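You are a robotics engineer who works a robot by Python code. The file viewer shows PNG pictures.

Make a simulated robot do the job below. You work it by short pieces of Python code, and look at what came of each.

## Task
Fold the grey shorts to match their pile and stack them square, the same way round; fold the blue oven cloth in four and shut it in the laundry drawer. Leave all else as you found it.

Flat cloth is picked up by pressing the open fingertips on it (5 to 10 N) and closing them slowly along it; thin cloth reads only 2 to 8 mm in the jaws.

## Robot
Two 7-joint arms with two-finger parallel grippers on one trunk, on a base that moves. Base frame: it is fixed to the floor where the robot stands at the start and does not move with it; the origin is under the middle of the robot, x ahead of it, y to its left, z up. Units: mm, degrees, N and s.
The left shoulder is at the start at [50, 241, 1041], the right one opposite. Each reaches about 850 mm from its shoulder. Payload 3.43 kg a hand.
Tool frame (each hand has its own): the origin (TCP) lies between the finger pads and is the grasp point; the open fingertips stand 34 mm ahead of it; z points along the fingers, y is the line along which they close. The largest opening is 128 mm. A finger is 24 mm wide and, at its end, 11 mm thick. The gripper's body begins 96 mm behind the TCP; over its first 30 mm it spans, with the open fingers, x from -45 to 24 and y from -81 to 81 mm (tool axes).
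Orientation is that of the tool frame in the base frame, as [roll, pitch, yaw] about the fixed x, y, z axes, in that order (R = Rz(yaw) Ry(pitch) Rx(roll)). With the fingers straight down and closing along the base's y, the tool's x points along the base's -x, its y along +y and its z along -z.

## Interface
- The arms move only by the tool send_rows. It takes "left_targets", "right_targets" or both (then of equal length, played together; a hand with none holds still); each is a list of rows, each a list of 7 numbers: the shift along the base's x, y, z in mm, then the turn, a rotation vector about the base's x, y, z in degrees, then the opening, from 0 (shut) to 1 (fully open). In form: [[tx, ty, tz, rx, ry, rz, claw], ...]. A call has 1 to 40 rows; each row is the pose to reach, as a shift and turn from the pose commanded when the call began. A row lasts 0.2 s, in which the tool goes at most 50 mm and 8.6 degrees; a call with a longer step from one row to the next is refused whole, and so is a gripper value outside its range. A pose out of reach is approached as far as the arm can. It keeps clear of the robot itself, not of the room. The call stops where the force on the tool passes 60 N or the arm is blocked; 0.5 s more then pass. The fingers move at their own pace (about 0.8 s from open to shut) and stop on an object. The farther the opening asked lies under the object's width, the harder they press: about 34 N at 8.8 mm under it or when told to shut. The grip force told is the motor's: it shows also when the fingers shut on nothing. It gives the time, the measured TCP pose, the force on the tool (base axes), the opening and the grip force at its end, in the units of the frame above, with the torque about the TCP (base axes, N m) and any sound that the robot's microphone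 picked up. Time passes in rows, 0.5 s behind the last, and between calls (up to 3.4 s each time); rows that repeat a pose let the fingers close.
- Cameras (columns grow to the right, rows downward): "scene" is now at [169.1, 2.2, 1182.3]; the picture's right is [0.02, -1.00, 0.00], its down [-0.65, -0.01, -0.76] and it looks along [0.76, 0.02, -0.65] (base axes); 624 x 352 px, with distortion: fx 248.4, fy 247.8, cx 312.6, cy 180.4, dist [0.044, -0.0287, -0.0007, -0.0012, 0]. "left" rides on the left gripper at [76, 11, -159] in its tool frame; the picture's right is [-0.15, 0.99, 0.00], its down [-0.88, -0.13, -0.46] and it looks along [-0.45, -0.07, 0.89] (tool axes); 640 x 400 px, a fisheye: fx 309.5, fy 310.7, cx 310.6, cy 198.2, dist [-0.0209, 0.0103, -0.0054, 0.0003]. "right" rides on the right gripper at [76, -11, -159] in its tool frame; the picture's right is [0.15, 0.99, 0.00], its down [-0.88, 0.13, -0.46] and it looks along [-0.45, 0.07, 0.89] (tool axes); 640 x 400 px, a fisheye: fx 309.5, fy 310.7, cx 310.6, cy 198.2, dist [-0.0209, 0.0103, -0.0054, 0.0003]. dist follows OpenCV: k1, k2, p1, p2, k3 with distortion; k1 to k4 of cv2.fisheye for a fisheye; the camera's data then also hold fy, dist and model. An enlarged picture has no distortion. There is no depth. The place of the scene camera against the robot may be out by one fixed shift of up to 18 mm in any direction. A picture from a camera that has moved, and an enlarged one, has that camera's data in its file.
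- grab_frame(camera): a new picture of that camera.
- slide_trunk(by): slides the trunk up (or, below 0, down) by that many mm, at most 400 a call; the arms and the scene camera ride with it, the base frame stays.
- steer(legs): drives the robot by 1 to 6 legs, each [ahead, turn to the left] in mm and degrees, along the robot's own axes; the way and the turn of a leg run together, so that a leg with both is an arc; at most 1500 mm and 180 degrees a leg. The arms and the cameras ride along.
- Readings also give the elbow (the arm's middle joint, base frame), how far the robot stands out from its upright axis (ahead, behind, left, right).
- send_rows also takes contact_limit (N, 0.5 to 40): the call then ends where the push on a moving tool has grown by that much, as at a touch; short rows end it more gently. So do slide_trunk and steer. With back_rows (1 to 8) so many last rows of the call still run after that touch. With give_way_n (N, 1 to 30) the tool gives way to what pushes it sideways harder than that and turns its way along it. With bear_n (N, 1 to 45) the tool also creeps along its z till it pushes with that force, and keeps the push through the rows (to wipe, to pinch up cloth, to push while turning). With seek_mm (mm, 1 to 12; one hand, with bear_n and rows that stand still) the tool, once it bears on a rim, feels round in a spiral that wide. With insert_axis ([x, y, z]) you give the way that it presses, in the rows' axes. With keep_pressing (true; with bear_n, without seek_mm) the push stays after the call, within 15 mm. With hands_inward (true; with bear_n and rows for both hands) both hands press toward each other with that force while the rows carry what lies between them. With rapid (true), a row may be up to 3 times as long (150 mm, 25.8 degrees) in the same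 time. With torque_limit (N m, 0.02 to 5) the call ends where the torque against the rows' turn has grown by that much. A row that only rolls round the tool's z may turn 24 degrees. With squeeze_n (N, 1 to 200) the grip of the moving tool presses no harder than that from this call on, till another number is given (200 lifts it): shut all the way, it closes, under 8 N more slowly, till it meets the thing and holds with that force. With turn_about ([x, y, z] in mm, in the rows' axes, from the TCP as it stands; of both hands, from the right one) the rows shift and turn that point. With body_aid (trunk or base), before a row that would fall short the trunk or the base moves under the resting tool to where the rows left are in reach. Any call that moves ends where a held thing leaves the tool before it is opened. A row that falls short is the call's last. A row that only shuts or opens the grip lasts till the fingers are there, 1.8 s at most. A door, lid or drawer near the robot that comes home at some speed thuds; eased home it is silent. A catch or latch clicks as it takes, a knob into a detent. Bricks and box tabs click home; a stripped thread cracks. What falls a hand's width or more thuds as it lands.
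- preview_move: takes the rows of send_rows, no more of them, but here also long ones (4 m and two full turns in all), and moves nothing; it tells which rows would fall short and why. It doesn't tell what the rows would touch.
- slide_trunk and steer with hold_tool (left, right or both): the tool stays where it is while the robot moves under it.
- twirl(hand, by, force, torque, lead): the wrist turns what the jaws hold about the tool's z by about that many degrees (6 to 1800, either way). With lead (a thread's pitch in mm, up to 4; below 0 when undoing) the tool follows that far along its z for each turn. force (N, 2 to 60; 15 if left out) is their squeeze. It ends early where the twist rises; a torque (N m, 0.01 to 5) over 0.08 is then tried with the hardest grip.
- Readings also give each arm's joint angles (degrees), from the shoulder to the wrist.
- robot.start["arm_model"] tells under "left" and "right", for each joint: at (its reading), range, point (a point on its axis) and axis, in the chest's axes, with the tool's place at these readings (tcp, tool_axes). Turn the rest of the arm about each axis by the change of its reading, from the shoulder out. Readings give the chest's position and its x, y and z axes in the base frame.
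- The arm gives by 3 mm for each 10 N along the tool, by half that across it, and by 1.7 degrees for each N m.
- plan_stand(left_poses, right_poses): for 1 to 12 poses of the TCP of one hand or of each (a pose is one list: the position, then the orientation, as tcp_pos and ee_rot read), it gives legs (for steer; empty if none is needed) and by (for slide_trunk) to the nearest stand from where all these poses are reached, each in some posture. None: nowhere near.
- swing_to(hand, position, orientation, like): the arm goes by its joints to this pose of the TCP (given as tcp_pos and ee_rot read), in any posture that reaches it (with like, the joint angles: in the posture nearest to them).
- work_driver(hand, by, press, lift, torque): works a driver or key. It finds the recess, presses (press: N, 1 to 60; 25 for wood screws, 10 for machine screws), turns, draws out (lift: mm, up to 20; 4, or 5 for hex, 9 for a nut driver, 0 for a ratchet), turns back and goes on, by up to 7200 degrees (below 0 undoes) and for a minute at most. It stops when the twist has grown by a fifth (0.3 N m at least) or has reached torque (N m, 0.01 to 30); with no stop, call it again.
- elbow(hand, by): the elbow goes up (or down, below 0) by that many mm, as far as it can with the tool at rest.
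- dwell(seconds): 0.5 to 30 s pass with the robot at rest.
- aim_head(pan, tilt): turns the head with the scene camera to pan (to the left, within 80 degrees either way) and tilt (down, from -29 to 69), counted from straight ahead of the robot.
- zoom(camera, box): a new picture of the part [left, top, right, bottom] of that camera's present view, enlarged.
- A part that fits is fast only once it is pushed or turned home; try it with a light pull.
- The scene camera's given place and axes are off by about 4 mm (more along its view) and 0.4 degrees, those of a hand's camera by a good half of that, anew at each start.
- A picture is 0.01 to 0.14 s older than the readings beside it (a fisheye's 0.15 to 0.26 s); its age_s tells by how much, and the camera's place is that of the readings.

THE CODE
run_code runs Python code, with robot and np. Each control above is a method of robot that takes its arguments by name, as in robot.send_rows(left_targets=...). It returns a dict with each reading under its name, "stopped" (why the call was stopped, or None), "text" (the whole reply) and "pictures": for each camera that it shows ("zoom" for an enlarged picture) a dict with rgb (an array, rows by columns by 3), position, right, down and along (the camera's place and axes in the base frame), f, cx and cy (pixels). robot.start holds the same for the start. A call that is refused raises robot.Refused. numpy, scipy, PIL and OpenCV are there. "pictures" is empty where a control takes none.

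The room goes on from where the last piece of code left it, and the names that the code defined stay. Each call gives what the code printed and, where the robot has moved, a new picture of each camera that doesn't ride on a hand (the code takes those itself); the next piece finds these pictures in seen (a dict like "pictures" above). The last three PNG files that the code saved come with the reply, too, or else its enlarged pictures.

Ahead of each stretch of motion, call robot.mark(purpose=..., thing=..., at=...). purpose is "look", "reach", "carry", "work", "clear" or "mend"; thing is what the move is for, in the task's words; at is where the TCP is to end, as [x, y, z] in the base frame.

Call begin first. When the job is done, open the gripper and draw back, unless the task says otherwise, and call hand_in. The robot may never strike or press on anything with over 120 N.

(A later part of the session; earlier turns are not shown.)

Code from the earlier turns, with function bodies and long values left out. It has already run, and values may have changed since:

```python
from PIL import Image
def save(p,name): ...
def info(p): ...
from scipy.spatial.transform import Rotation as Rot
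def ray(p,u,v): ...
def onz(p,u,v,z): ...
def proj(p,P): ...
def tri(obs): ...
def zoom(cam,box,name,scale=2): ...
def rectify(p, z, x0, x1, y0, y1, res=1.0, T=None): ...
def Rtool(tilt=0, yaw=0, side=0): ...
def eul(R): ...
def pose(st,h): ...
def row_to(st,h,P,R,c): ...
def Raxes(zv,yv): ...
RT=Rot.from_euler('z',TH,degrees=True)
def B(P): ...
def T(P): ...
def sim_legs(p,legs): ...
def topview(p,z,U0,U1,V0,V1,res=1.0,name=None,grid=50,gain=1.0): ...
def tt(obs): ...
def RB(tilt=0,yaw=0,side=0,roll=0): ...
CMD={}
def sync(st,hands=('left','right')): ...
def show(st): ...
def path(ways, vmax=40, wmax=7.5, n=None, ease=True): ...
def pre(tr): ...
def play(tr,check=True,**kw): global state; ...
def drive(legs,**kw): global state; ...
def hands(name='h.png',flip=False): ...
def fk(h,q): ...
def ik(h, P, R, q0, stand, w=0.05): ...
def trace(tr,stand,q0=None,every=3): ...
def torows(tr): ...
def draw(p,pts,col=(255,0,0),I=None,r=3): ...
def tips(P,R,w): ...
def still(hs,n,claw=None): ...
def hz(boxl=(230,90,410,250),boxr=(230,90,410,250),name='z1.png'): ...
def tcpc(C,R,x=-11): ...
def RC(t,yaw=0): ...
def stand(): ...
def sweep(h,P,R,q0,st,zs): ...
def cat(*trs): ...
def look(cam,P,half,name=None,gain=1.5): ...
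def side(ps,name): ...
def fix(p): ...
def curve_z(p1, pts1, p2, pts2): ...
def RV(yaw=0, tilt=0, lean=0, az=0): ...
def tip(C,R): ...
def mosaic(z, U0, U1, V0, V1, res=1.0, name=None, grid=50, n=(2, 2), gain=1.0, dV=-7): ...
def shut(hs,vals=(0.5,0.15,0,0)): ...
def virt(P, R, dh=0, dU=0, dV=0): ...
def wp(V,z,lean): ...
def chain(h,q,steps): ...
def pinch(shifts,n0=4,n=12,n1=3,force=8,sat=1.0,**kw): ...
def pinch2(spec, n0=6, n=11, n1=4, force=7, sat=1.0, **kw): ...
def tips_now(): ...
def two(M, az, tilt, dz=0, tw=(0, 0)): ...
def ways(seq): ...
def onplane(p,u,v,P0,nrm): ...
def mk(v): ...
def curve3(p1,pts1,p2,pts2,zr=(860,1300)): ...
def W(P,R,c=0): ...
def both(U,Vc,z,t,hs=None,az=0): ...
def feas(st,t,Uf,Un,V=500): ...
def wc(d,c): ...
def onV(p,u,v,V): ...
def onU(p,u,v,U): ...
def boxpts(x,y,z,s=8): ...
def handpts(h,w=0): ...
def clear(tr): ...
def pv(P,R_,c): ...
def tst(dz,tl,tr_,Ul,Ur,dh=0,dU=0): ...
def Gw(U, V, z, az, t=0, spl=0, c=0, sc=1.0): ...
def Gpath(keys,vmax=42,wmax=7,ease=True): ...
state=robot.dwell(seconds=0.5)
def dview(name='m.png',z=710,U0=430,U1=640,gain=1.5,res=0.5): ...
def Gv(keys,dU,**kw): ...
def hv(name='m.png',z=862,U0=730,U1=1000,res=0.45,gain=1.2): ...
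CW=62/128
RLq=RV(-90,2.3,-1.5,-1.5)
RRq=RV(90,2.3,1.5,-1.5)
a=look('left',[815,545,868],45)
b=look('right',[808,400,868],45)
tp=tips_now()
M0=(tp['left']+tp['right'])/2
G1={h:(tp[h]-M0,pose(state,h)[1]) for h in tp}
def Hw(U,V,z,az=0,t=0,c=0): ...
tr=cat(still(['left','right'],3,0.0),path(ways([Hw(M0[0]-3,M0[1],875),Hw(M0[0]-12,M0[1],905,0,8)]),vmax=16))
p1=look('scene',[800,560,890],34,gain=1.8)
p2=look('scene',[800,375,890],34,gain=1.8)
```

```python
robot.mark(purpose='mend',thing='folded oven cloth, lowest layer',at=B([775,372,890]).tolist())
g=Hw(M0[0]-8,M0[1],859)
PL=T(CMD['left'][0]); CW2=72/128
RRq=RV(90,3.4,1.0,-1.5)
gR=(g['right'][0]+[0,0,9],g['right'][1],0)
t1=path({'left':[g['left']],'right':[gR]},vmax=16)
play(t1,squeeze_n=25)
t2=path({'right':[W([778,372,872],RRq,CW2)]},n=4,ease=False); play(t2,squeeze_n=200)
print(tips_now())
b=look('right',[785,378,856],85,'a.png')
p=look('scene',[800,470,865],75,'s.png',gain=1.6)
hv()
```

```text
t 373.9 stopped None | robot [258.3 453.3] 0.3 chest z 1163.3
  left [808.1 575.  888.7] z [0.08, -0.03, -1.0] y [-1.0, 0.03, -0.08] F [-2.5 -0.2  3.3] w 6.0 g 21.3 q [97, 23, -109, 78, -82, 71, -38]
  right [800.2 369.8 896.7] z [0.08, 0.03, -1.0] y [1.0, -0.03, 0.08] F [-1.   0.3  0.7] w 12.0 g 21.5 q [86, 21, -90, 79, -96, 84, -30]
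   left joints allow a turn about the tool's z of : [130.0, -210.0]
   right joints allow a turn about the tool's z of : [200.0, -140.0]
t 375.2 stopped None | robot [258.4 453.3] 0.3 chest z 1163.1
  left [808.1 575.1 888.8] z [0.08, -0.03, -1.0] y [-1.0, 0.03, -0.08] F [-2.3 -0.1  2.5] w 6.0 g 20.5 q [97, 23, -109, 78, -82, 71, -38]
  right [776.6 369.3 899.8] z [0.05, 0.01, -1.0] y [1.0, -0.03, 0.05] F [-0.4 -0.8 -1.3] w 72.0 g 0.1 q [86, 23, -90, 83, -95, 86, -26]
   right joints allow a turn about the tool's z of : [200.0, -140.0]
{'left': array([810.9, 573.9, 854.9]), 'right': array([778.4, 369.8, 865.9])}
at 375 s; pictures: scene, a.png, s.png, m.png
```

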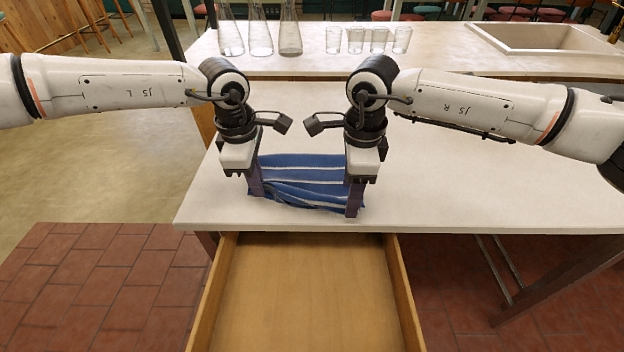

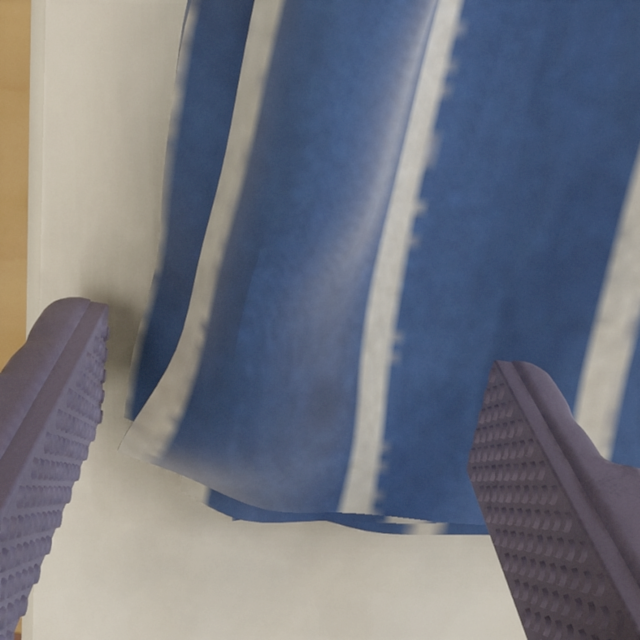

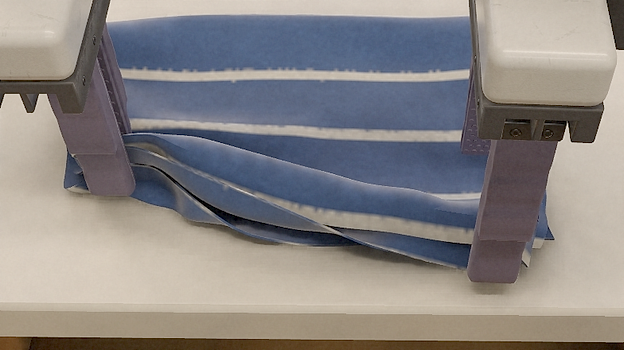

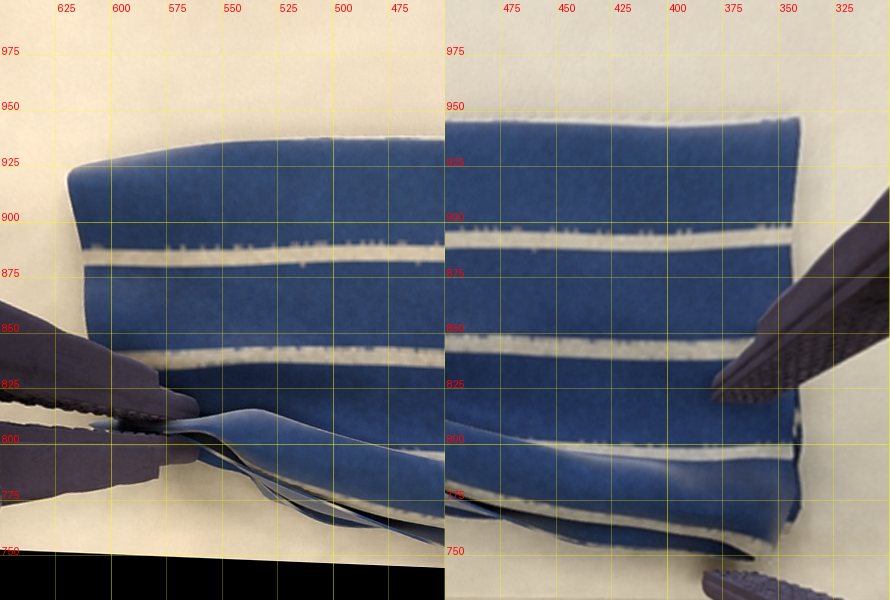

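```python
sync(state,['right']); CMD['right'][2]=CW2
RRq=RV(90,3.9,1.0,-1.5)
tr=path({'right':[W([779.5,371,857],RRq,CW2)]},vmax=10,ease=False); play(tr)
pinch2({'right':([29,-0.6,-0.7],RV(90,8.5,1.0,-1.5))},n0=4,n=13,n1=2,force=8,sat=0.82)
print(tips_now())
b=look('right',[805,385,868],70,'a.png')
p=look('scene',[800,470,865],75,gain=1.6); p2=look('scene',[805,375,865],30,gain=1.7); side([p,p2],'s.png')
```

```text
t 375.9 stopped None | robot [258.4 453.3] 0.3 chest z 1163.2
  left [808.1 575.2 888.8] z [0.08, -0.03, -1.0] y [-1.0, 0.03, -0.08] F [-2.4 -0.2  2.5] w 6.0 g 20.9 q [97, 23, -109, 78, -82, 71, -38]
  right [777.1 370.3 890.5] z [0.07, 0.01, -1.0] y [1.0, -0.03, 0.07] F [ 1.1  0.  -0.1] w 72.0 g 0.1 q [85, 23, -90, 84, -96, 84, -26]
   right joints allow a turn about the tool's z of : [200.0, -140.0]
t 384.8 stopped None | robot [258.4 453.3] 0.3 chest z 1163.2
  left [807.5 575.4 888.7] z [0.08, -0.03, -1.0] y [-1.0, 0.03, -0.09] F [-1.6  0.8  1.8] w 6.0 g 20.7 q [97, 23, -109, 78, -82, 71, -38]
  right [803.1 372.1 887.1] z [0.15, 0.01, -0.99] y [0.99, -0.02, 0.15] F [-2.3  0.1  7.6] w 7.8 g 7.7 q [85, 22, -91, 82, -101, 81, -27]
   left_mean force : [-1.37, 1.13, 1.77]
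   right_mean force : [-2.22, 0.52, 7.57]
   right joints allow a turn about the tool's z of : [200.0, -140.0]
{'left': array([810.4, 574.3, 854.8]), 'right': array([808.3, 372.4, 853.5])}
at 385 s; pictures: scene, a.png, s.png
```

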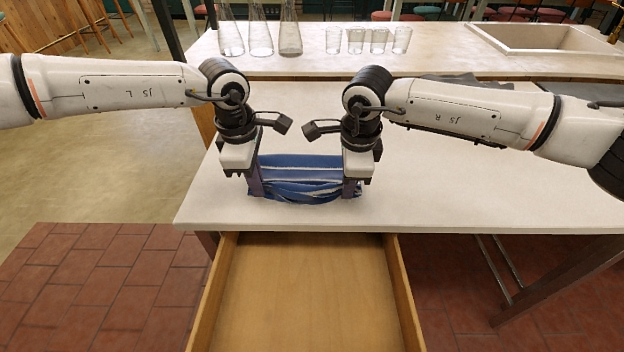

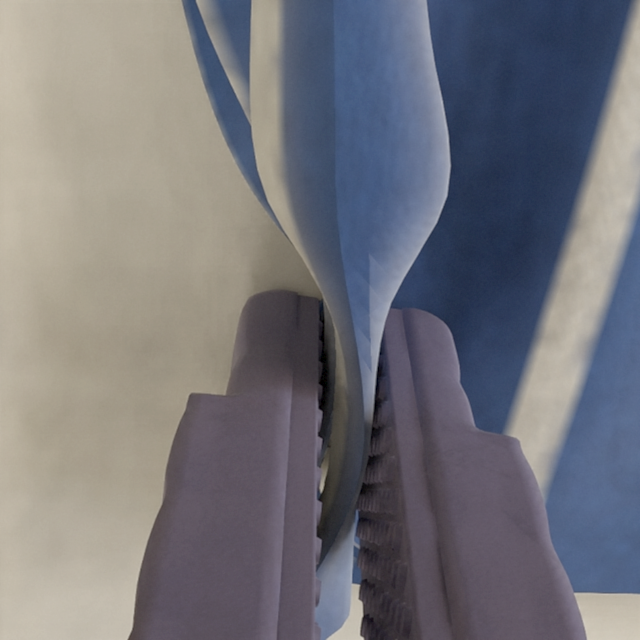

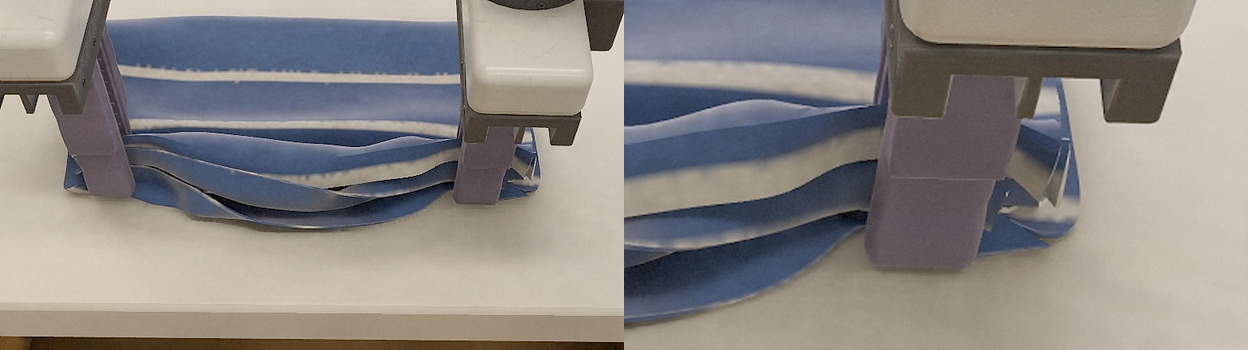

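```python
robot.mark(purpose='carry',thing='folded oven cloth',at=B([580,468,765]).tolist())
sync(state); CMD['left'][2]=CMD['right'][2]=0.0
tp=tips_now(); M0=(tp['left']+tp['right'])/2
G1={h:(tp[h]-M0,pose(state,h)[1]) for h in tp}
play(still(['left','right'],4,0.0),squeeze_n=24)
tr=path(ways([Hw(M0[0]-2,M0[1],875),Hw(M0[0]-10,M0[1],900,0,5)]),vmax=16)
play(tr)
print(tips_now())
p=look('scene',[800,470,885],75,'s.png',gain=1.7)
p1=look('scene',[800,560,890],34,gain=1.8); p2=look('scene',[800,375,890],34,gain=1.8); side([p1,p2],'a.png')
```

```text
t 386.0 stopped None | robot [258.4 453.3] 0.3 chest z 1163.2
  left [807.5 575.4 888.7] z [0.08, -0.03, -1.0] y [-1.0, 0.03, -0.09] F [-1.5  0.9  1.6] w 6.0 g 20.8 q [97, 23, -109, 78, -82, 71, -38]
  right [803.5 372.1 887.2] z [0.15, 0.01, -0.99] y [0.99, -0.02, 0.15] F [-1.7  0.3  8.1] w 5.5 g 20.2 q [85, 22, -91, 82, -101, 81, -27]
   left_mean force : [-1.34, 1.11, 1.73]
   right_mean force : [-1.62, 0.46, 8.16]
   left joints allow a turn about the tool's z of : [130.0, -210.0]
   right joints allow a turn about the tool's z of : [200.0, -140.0]
t 387.7 stopped None | robot [258.4 453.3] 0.3 chest z 1163.1
  left [795.  576.2 932.8] z [0.17, -0.03, -0.99] y [-0.99, 0.03, -0.17] F [-1.8  0.7 -0.4] w 6.0 g 21.2 q [104, 26, -109, 88, -84, 70, -31]
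  right [791.4 370.3 927. ] z [0.24, 0.01, -0.97] y [0.97, -0.02, 0.24] F [ 0.  -0.7 -0.8] w 5.2 g 19.7 q [89, 25, -90, 92, -102, 83, -21]
   left joints allow a turn about the tool's z of : [140.0, -210.0]
   right joints allow a turn about the tool's z of : [210.0, -150.0]
{'left': array([800.6, 575.2, 899.3]), 'right': array([799.4, 370.8, 894. ])}
at 388 s; pictures: scene, s.png, a.png
```

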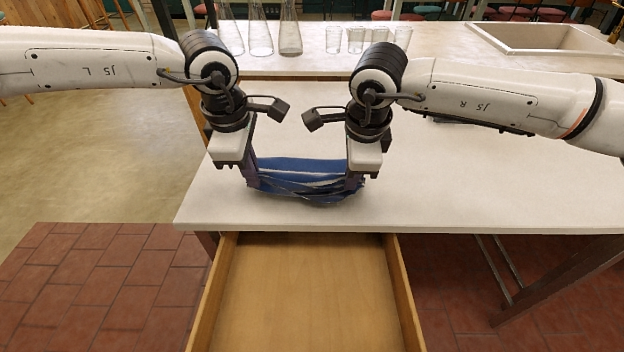

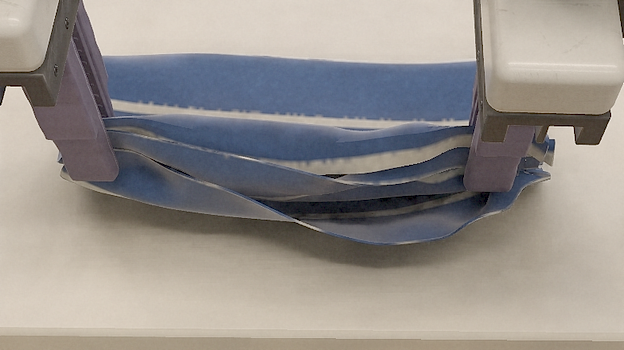

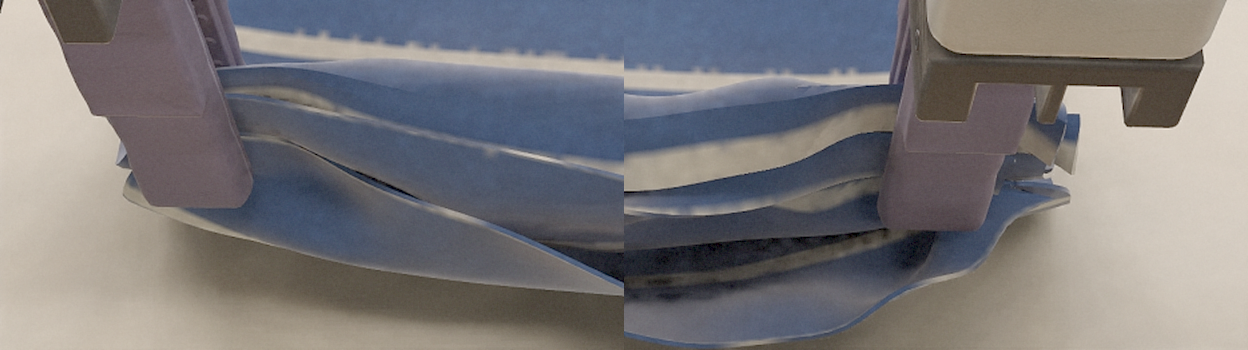

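```python
full=[Hw(740,471,902,0,6),Hw(680,469,890,0,6),Hw(640,468,868,0,5),Hw(605,468,825,0,4),Hw(590,468,775,0,2),Hw(580,468,728,0,-2)]
pre(path(ways(full),vmax=30))
tr=path(ways(full[:3]),vmax=26); play(tr)
print(tips_now())
p=look('scene',[670,470,850],95,'s.png',gain=1.7)
L,R=hands()
```

```text
13 rows: every row is in reach
t 389.9 stopped None | robot [258.4 453.3] 0.3 chest z 1164.0
  left [635.5 570.7 900.5] z [0.16, -0.03, -0.99] y [-0.99, 0.02, -0.16] F [-1.3  0.2 -0.7] w 6.0 g 21.4 q [106, 34, -113, 125, -97, 68, 0]
  right [631.  365.3 894.8] z [0.24, 0.01, -0.97] y [0.97, -0.03, 0.24] F [-0.2 -0.7 -1. ] w 5.2 g 19.6 q [85, 33, -93, 127, -110, 87, 6]
   left joints allow a turn about the tool's z of : [170.0, -170.0]
   right joints allow a turn about the tool's z of : [180.0, -180.0]
{'left': array([641.1, 569.6, 867. ]), 'right': array([639. , 365.8, 861.8])}
at 390 s; pictures: scene, s.png, h.png
```

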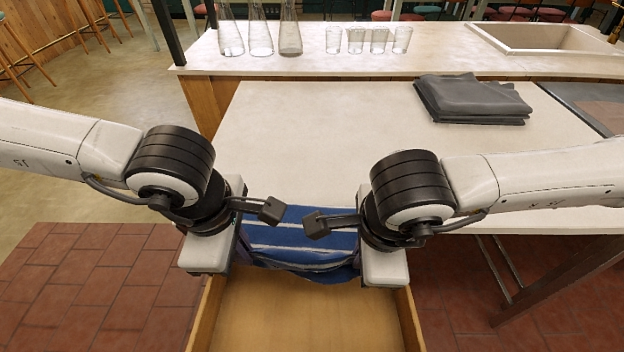

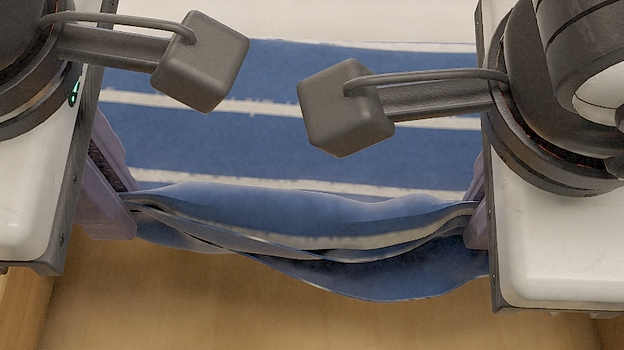

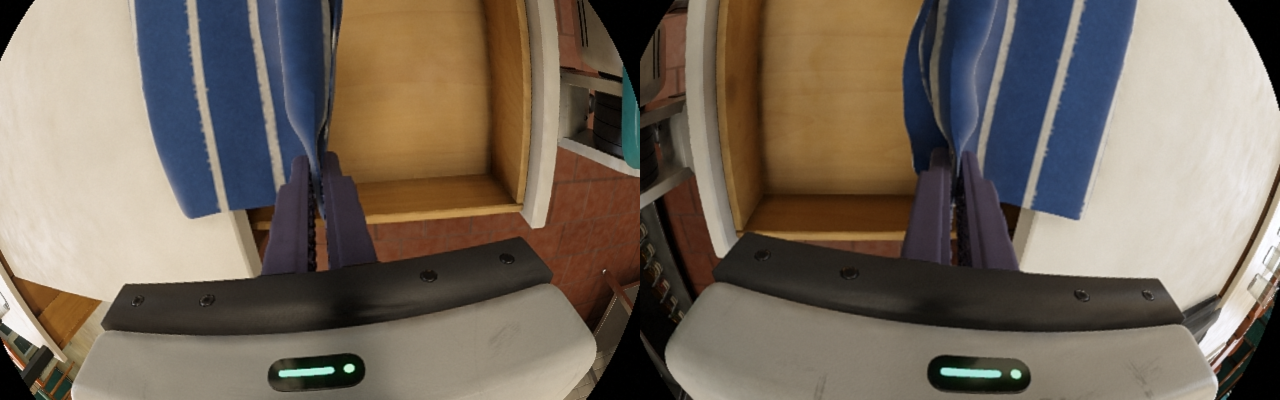

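```python
tr=path(ways([Hw(628,468,825,0,5),Hw(612,467,785,0,5),Hw(596,467,755,0,4)]),vmax=20); play(tr)
print(tips_now())
p=look('scene',[630,470,740],100,'s.png',gain=1.8)
L,R=hands()
```

```text
t 392.2 stopped None | robot [258.4 453.3] 0.3 chest z 1163.8
  left [592.6 569.4 787.6] z [0.15, -0.03, -0.99] y [-0.99, 0.02, -0.15] F [-2.   1.4 -1.2] w 6.0 g 20.7 q [92, 30, -124, 126, -118, 62, 12]
  right [588.4 364.1 781.8] z [0.22, 0.01, -0.98] y [0.98, -0.03, 0.22] F [-0.5  0.2 -0.2] w 5.2 g 19.5 q [72, 31, -106, 126, -130, 81, 13]
   left joints allow a turn about the tool's z of : [200.0, -210.0]
   right joints allow a turn about the tool's z of : [200.0, -220.0]
{'left': array([597.6, 568.3, 754. ]), 'right': array([595.9, 364.5, 748.6])}
at 392 s; pictures: scene, s.png, h.png
```

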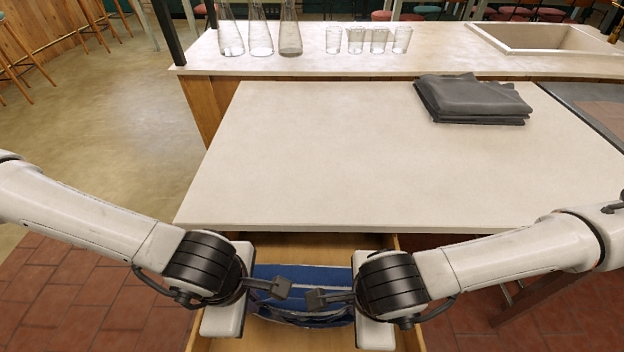

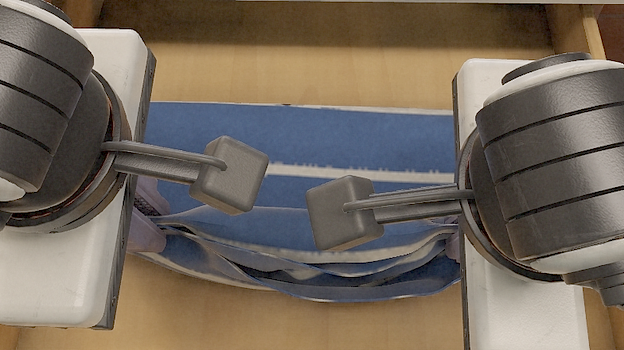

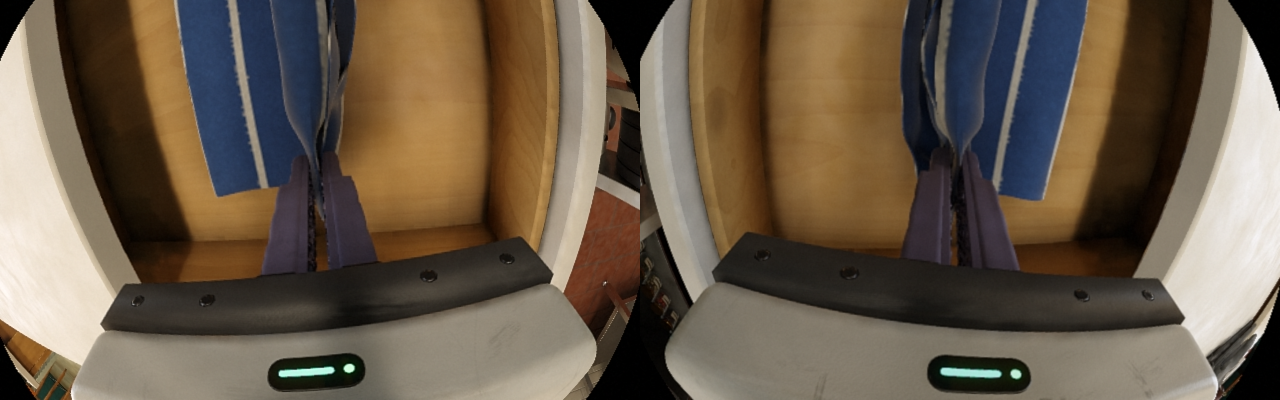

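```python
tr=path(ways([Hw(582,466,748,0,1),Hw(573,466,734,0,-3)]),vmax=12); play(tr)
print(tips_now())
a=look('left',[590,540,720],150); b=look('right',[590,390,720],150); side([a,b],'a.png')
p=look('scene',[590,470,720],100,'s.png',gain=1.8)
```

```text
t 393.7 stopped None | robot [258.4 453.3] 0.3 chest z 1163.7
  left [573.2 568.6 766.5] z [0.03, -0.03, -1.0] y [-1.0, 0.02, -0.03] F [-0.5  0.6 -0.4] w 6.0 g 20.6 q [89, 29, -124, 122, -112, 60, 7]
  right [569.6 363.1 762.2] z [0.1, 0.01, -0.99] y [0.99, -0.03, 0.1] F [0.6 0.  0.1] w 5.2 g 19.6 q [70, 31, -106, 123, -124, 78, 10]
   left joints allow a turn about the tool's z of : [190.0, -210.0]
   right joints allow a turn about the tool's z of : [210.0, -210.0]
{'left': array([574.1, 567.7, 732.5]), 'right': array([572.9, 363.5, 728.4])}
at 394 s; pictures: scene, a.png, s.png
```

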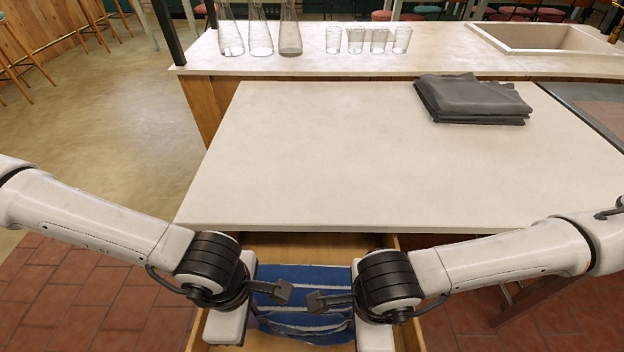

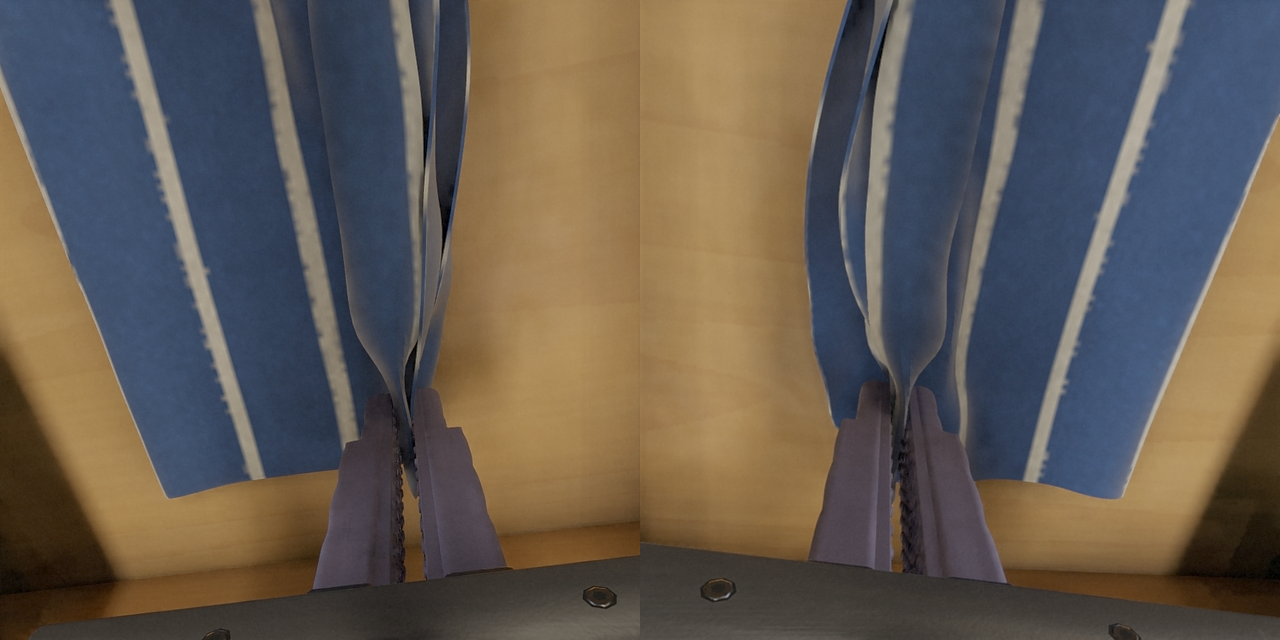

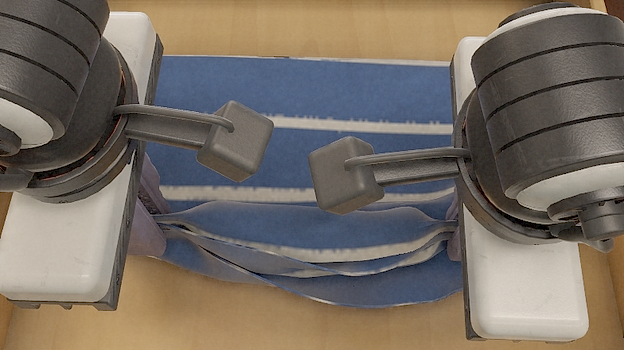

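```python
robot.mark(purpose='clear',thing='folded oven cloth',at=B([560,466,880]).tolist())
c=100/128
t0=path(ways([Hw(552,466,736,0,-3,c)]),n=4,ease=False)
C0={h:list(CMD[h]) for h in CMD}
for h in t0: CMD[h]=[t0[h][0][-1],t0[h][1][-1],c]
t1=path(ways([Hw(549,466,755,0,-3,c),Hw(556,466,830,0,-1,c)]),vmax=25)
for h in C0: CMD[h]=C0[h]
tr=cat(t0,t1); pre(tr); play(tr,squeeze_n=200)
a=look('left',[580,530,715],130); b=look('right',[580,400,715],130); side([a,b],'a.png')
def dv(name='m.png',z=718,U0=455,U1=730,res=0.45,gain=1.3):
    a=look('left',[(U0+U1)/2,540,z],150); b=look('right',[(U0+U1)/2,390,z],150)
    Ib=topview(a,z,U0,U1,450,650,res,grid=25,gain=gain); Ia=topview(b,z,U0,U1,280,480,res,grid=25,gain=gain)
    Image.fromarray(np.hstack([np.array(Ib),np.array(Ia)])).save(name)
dv()
```

```text
10 rows: every row is in reach
t 396.3 stopped None | robot [258.4 453.3] 0.3 chest z 1163.0
  left [555.2 568.9 863.1] z [0.06, -0.03, -1.0] y [-1.0, 0.02, -0.06] F [-1.1  1.  -0.5] w 99.5 g 0.1 q [101, 33, -116, 134, -101, 67, 9]
  right [551.5 363.  858. ] z [0.13, 0.01, -0.99] y [0.99, -0.03, 0.13] F [-1.4 -0.6 -1. ] w 100.0 g 0.0 q [79, 32, -97, 136, -113, 88, 16]
   left joints allow a turn about the tool's z of : [180.0, -170.0]
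   right joints allow a turn about the tool's z of : [170.0, -200.0]
at 396 s; pictures: scene, a.png, m.png
```

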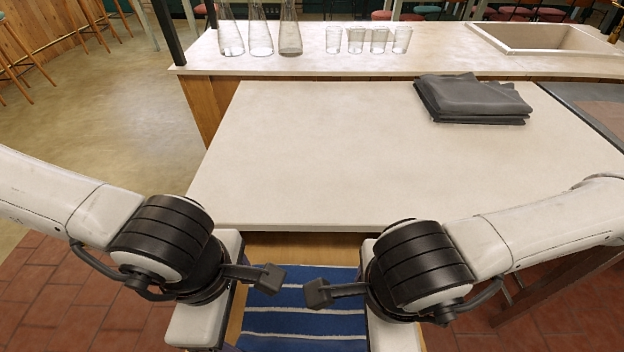

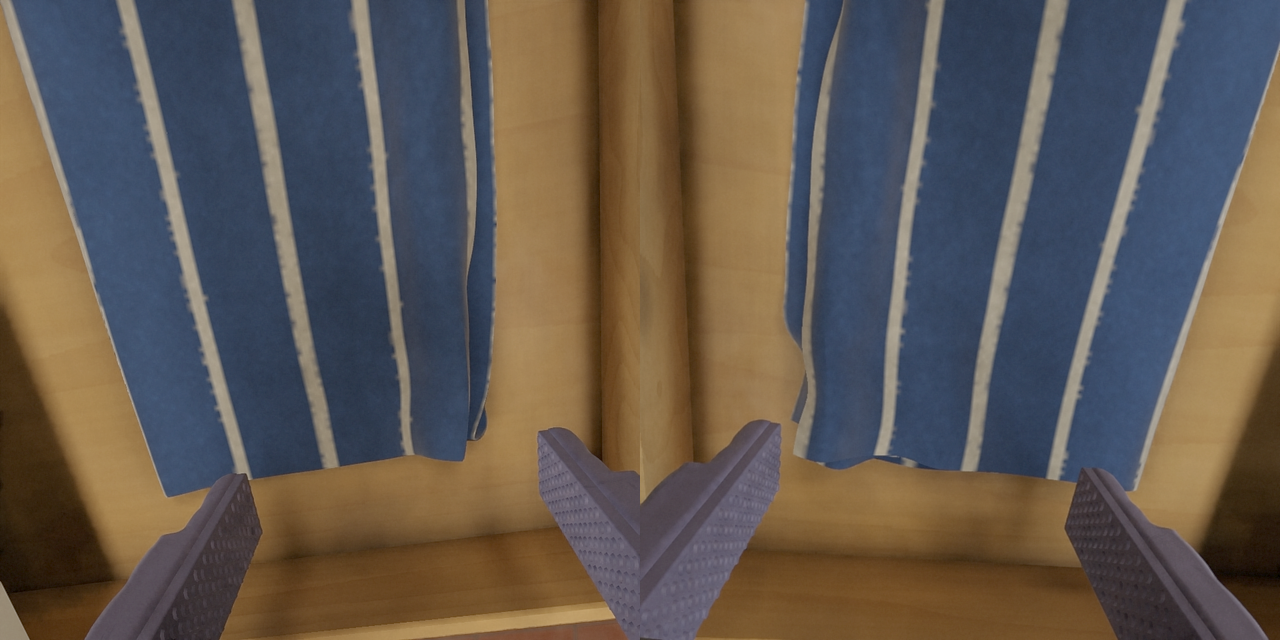

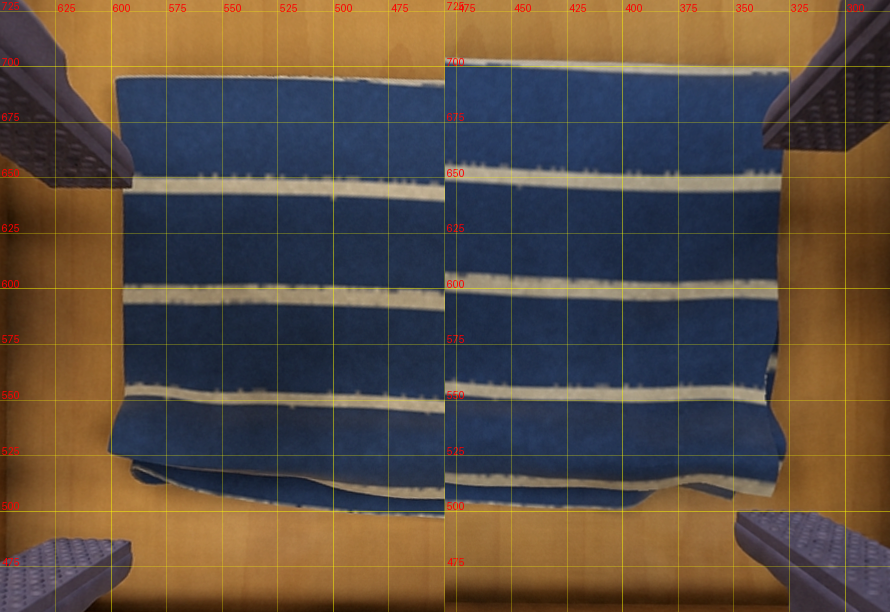

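```python
a=look('left',[530,565,720],48,gain=1.9); b=look('right',[530,365,720],48,gain=1.9); side([a,b],'a.png')
a2=look('right',[530,560,720],60,gain=1.9); b2=look('left',[530,370,720],60,gain=1.9); side([a2,b2],'b.png')
```

```text
at 396 s; pictures: a.png, b.png
```

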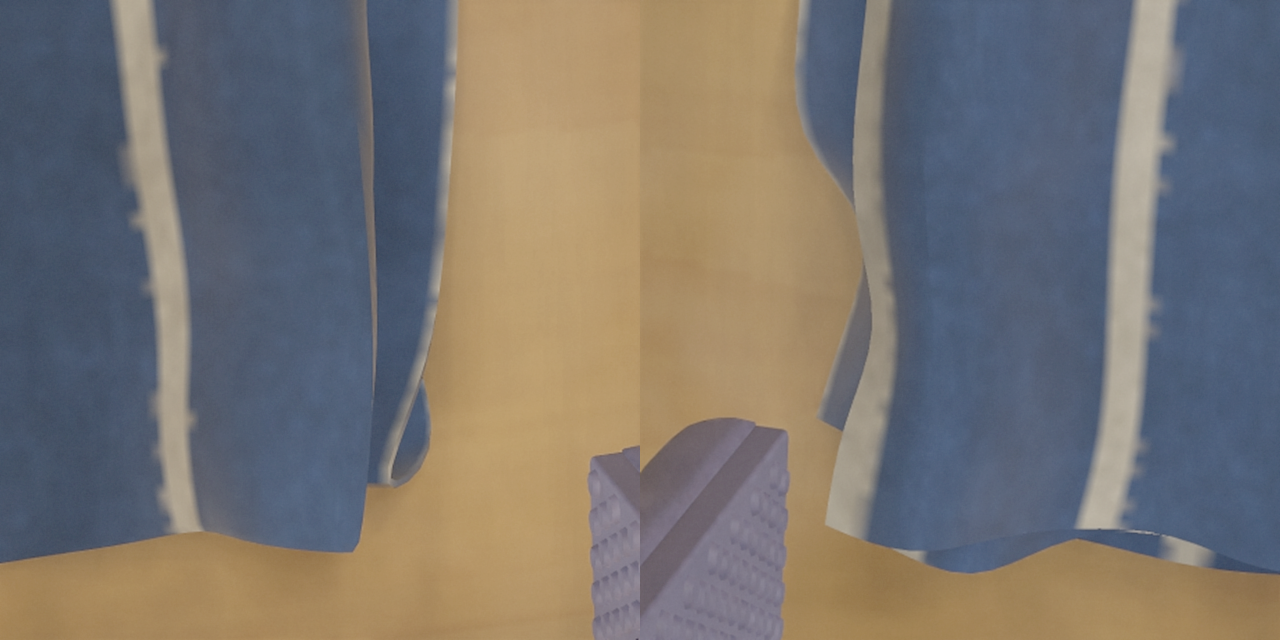

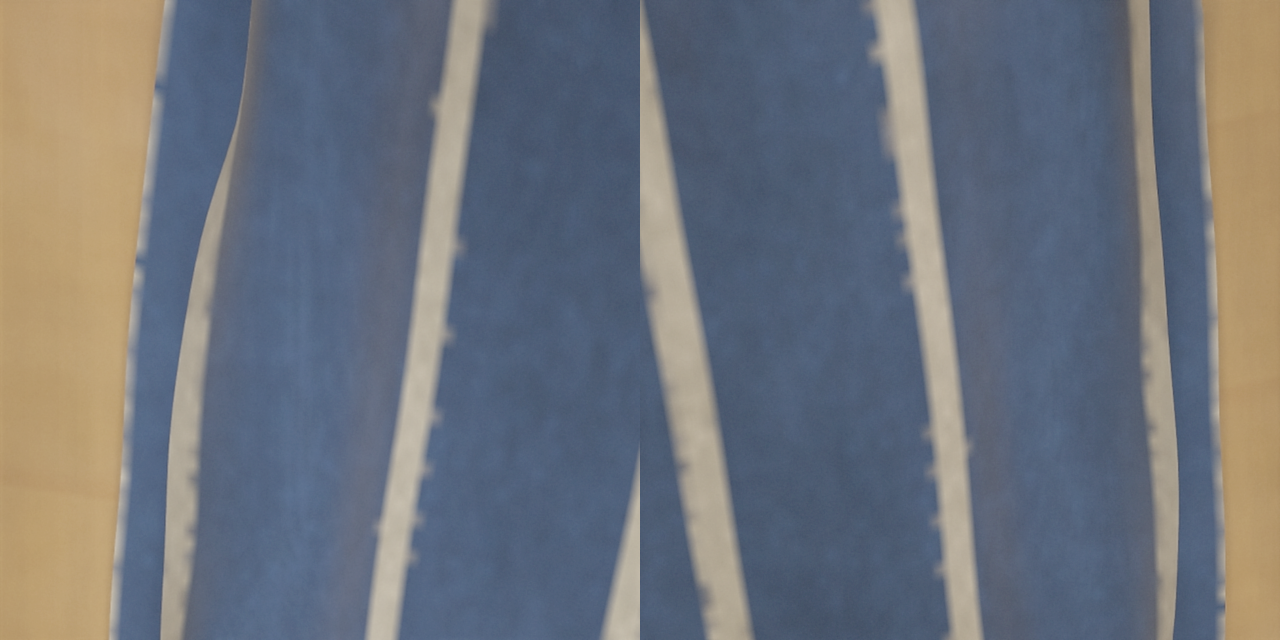

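```python
robot.mark(purpose='reach',thing='laundry drawer front',at=B(tip([402,459,792],RV(-90,18))).tolist())
tr=path({'left':[W([556,560,868],RV(-90,7),0.5),W([552,520,885],RV(-90,13),0.15),W([545,462,885],RV(-90,17),0)],
         'right':[W([556,345,865],RV(90,9),0.78),W([575,260,915],RV(85,13),0.78),W([600,150,945],RV(80,16),0.78)]},vmax=38)
print(clear(tr)); pre(tr); play(tr)
pA=look('scene',[590,461,720],110,gain=1.8)
drive([(-146,0)]); CMD['left'][2]=0.0; CMD['right'][2]=0.78
print(tips_now())
p=look('scene',[590,461,720],80,'s.png',gain=1.8)
L,R=hands()
```

```text
[ 12  16  29  45  60  78  97 114 122]
9 rows: right hand would fall short: row 4, 5, 6, 7, 8, 9 (row 4: joint 4 at its end (1 is at the shoulder); short by 25.0 mm and 2.0 degrees; another posture of the arm reaches the last pose; with body_aid the robot looks for a place from which the rows are in reach)
NOT RUN: right hand would fall short: row 4, 5, 6, 7, 8, 9 (row 4: joint 4 at its end (1 is at the shoulder); short by 25.0 mm and 2.0 degrees; another posture of the arm reaches the last pose; with body_aid the robot looks for a place from which the rows are in reach)
Traceback (most recent call last):
  File "code187", line 4, in <module>
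    print(clear(tr)); pre(tr); play(tr)
                               ~~~~^^^^
  File "code16", line 59, in play
    if not t.startswith('every row'): print('NOT RUN:',t); raise RuntimeError('reach')
                                                           ^^^^^^^^^^^^^^^^^^^^^^^^^^^
RuntimeError: reach
at 396 s; pictures: scene
```

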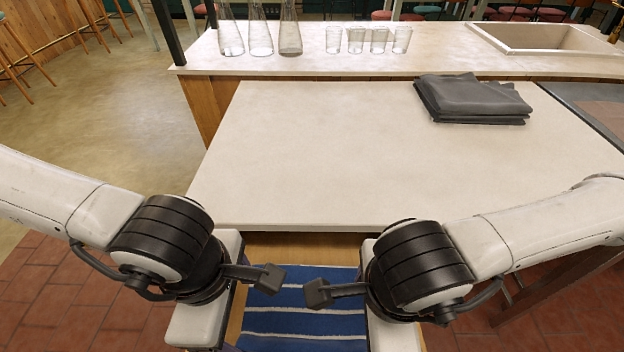

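```python
tr=path({'left':[W([556,560,868],RV(-90,7),0.5),W([552,520,885],RV(-90,13),0.15),W([545,462,885],RV(-90,17),0)],
         'right':[W([570,350,868],RV(90,7),0.78),W([620,280,905],RV(88,5),0.78),W([670,200,930],RV(85,5),0.78)]},vmax=38)
print(clear(tr)); pre(tr); play(tr)
drive([(-146,0)]); CMD['left'][2]=0.0; CMD['right'][2]=0.78
print(tips_now())
p=look('scene',[590,461,720],80,'s.png',gain=1.8)
L,R=hands()
```

```text
[ 11  10  17  40  71  98 125 144 151]
9 rows: every row is in reach
t 398.5 stopped None | robot [258.4 453.3] 0.3 chest z 1164.1
  left [535.7 463.  915.5] z [0.28, 0.01, -0.96] y [-0.96, -0.0, -0.28] F [-1.6  1.   1.1] w 0.0 g 24.4 q [107, 5, -105, 131, -99, 78, 37]
  right [667.4 197.9 958.3] z [0.08, 0.01, -1.0] y [0.99, -0.09, 0.08] F [-1.4 -0.4 -1.9] w 100.0 g 0.1 q [90, 61, -84, 120, -91, 92, -26]
   left joints allow a turn about the tool's z of : [210.0, -140.0]
   right joints allow a turn about the tool's z of : [190.0, -140.0]
t 400.1 stopped None | robot [107.6 454.5] 0.6 chest z 1164.1
  left [387.3 462.6 915.5] z [0.29, 0.01, -0.96] y [-0.96, -0.01, -0.29] F [-1.1  0.2  0.1] w 0.0 g 23.6 q [107, 4, -105, 131, -100, 78, 37]
  right [520.1 197.9 958.1] z [0.09, 0.0, -1.0] y [0.99, -0.08, 0.09] F [ 0.6  0.  -1. ] w 100.0 g 0.1 q [90, 61, -84, 120, -91, 92, -26]
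{'left': array([397.1, 462.8, 883. ]), 'right': array([523.1, 198.1, 924.2])}
at 400 s; pictures: scene, s.png, h.png
```

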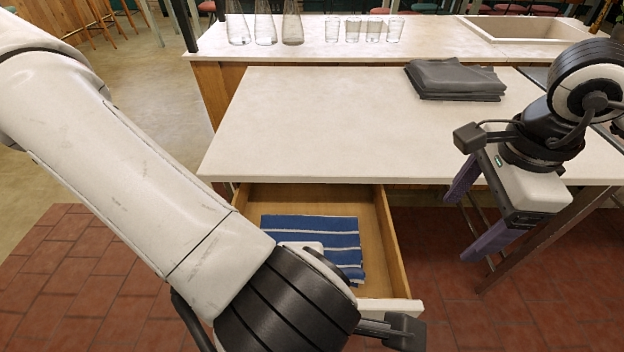

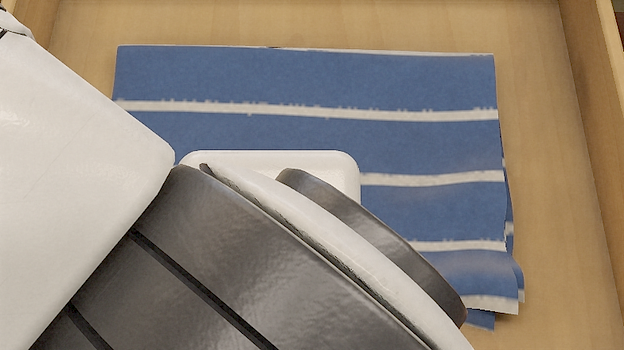

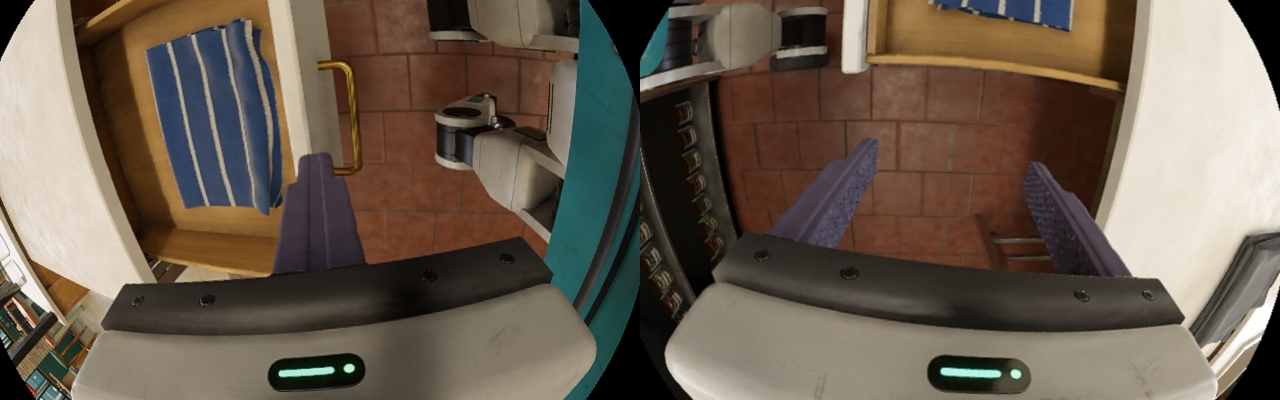

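```python
a=look('left',[560,460,720],115,gain=1.8); b=look('right',[570,335,720],70,gain=1.8); side([a,b],'a.png')
a1=look('left',[520,360,720],42,gain=1.9); a2=look('left',[520,560,720],42,gain=1.9); side([a1,a2],'b.png')
pr=look('scene',[530,350,720],26,'s.png',gain=1.8)
```

```text
at 400 s; pictures: a.png, b.png, s.png
```

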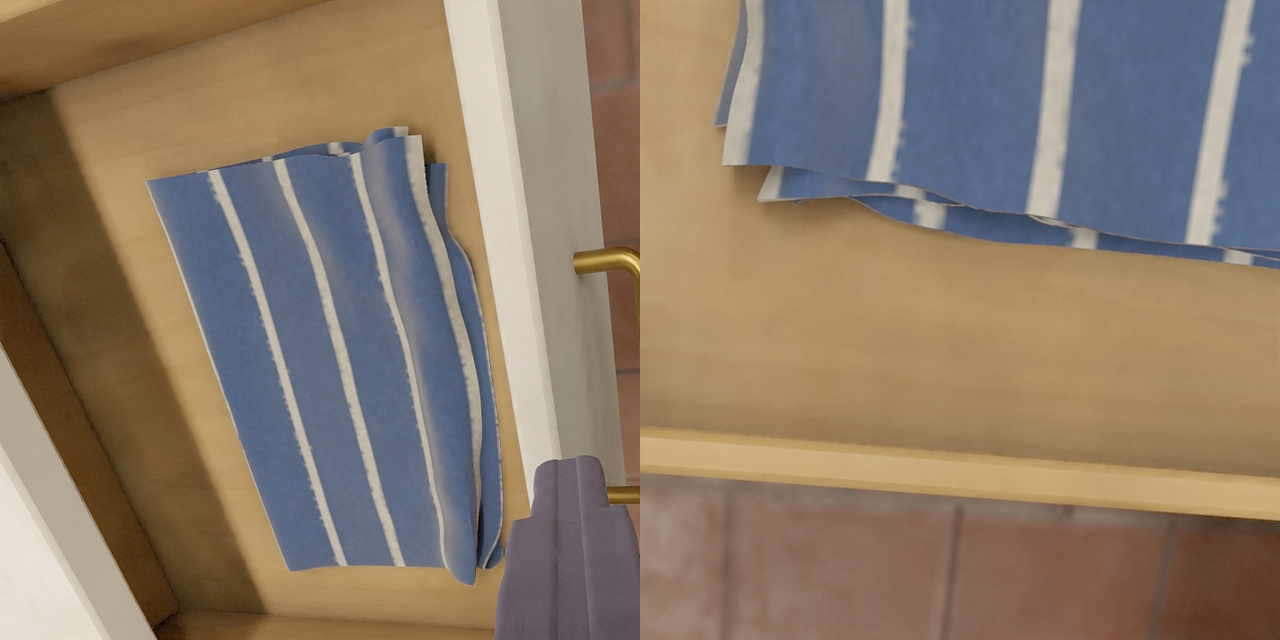

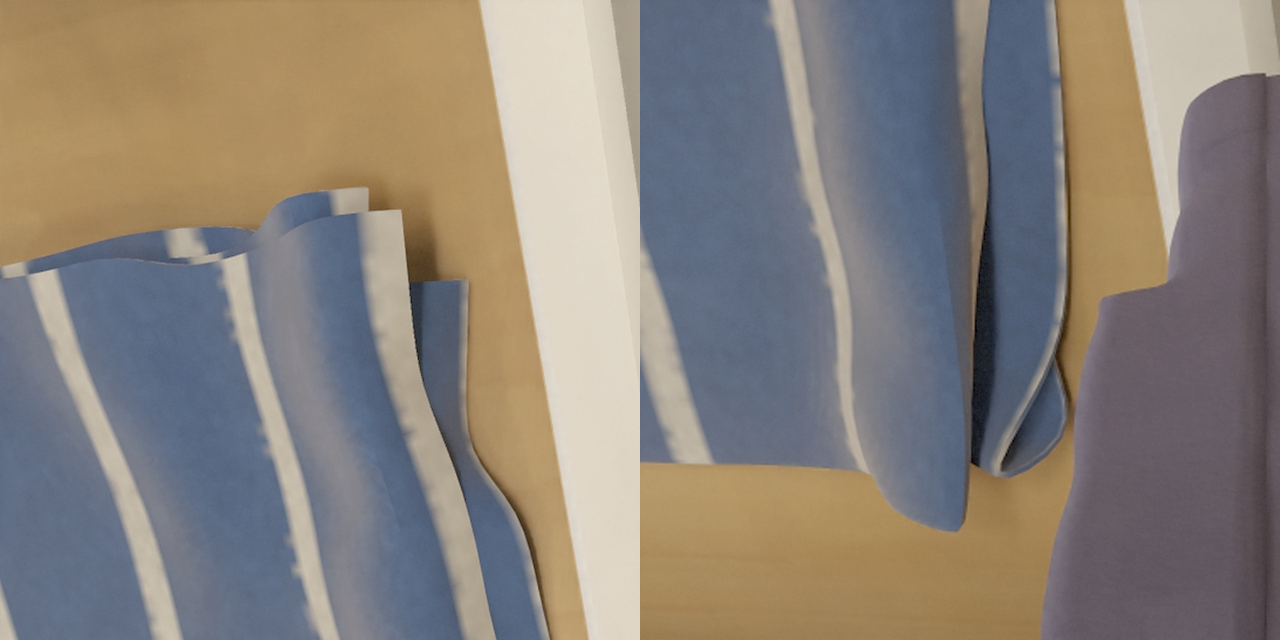

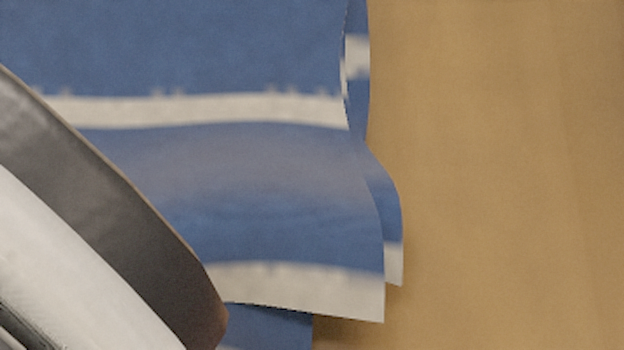

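```python
robot.mark(purpose='work',thing='laundry drawer',at=B(tip([714,459,792],RV(-90,35))).tolist())
t0=path({'left':[W([393,461,840],RV(-90,17),0),W([394,460,800],RV(-90,17),0),W([405,460,792],RV(-90,18),0)]},vmax=28)
C0=list(CMD['left']); CMD['left']=[t0['left'][0][-1],t0['left'][1][-1],0.0]
s=np.cumsum([5,10,16,22,26,28,28,28,28,26,22,18,14,10,6]); print(s)
ws=[W([405+x,460-2*x/305,792],RV(-90,18+17*min(1,x/260)),0) for x in s]
t1={'left':(np.array([B(w[0]) for w in ws]),Rot.concatenate([w[1] for w in ws]),np.zeros(len(ws)))}
CMD['left']=C0
tr=cat(t0,t1); pre(tr); print(clear(tr).min())
play(tr)
print(tips_now())
a=look('left',[715,459,790],110,'a.png')
```

```text
[  5  15  31  53  79 107 135 163 191 217 239 257 271 281 287]
21 rows: every row is in reach
112
t 404.6 stopped None | robot [108.7 454.6] 0.2 chest z 1164.6
  left [672.3 458.1 819.6] z [0.57, 0.0, -0.82] y [-0.82, -0.0, -0.57] F [-3.9 -0.1 -1.3] w 0.0 g 24.1 q [95, 2, -126, 86, -122, 55, 13]
  right [519.8 198.  958.1] z [0.09, 0.0, -1.0] y [0.99, -0.08, 0.09] F [ 0.8  0.2 -0.5] w 100.0 g 0.0 q [90, 61, -84, 120, -91, 92, -26]
   left joints allow a turn about the tool's z of : [190.0, -200.0]
{'left': array([691.7, 458.2, 791.6]), 'right': array([522.8, 198.1, 924.2])}
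at 405 s; pictures: scene, a.png
```

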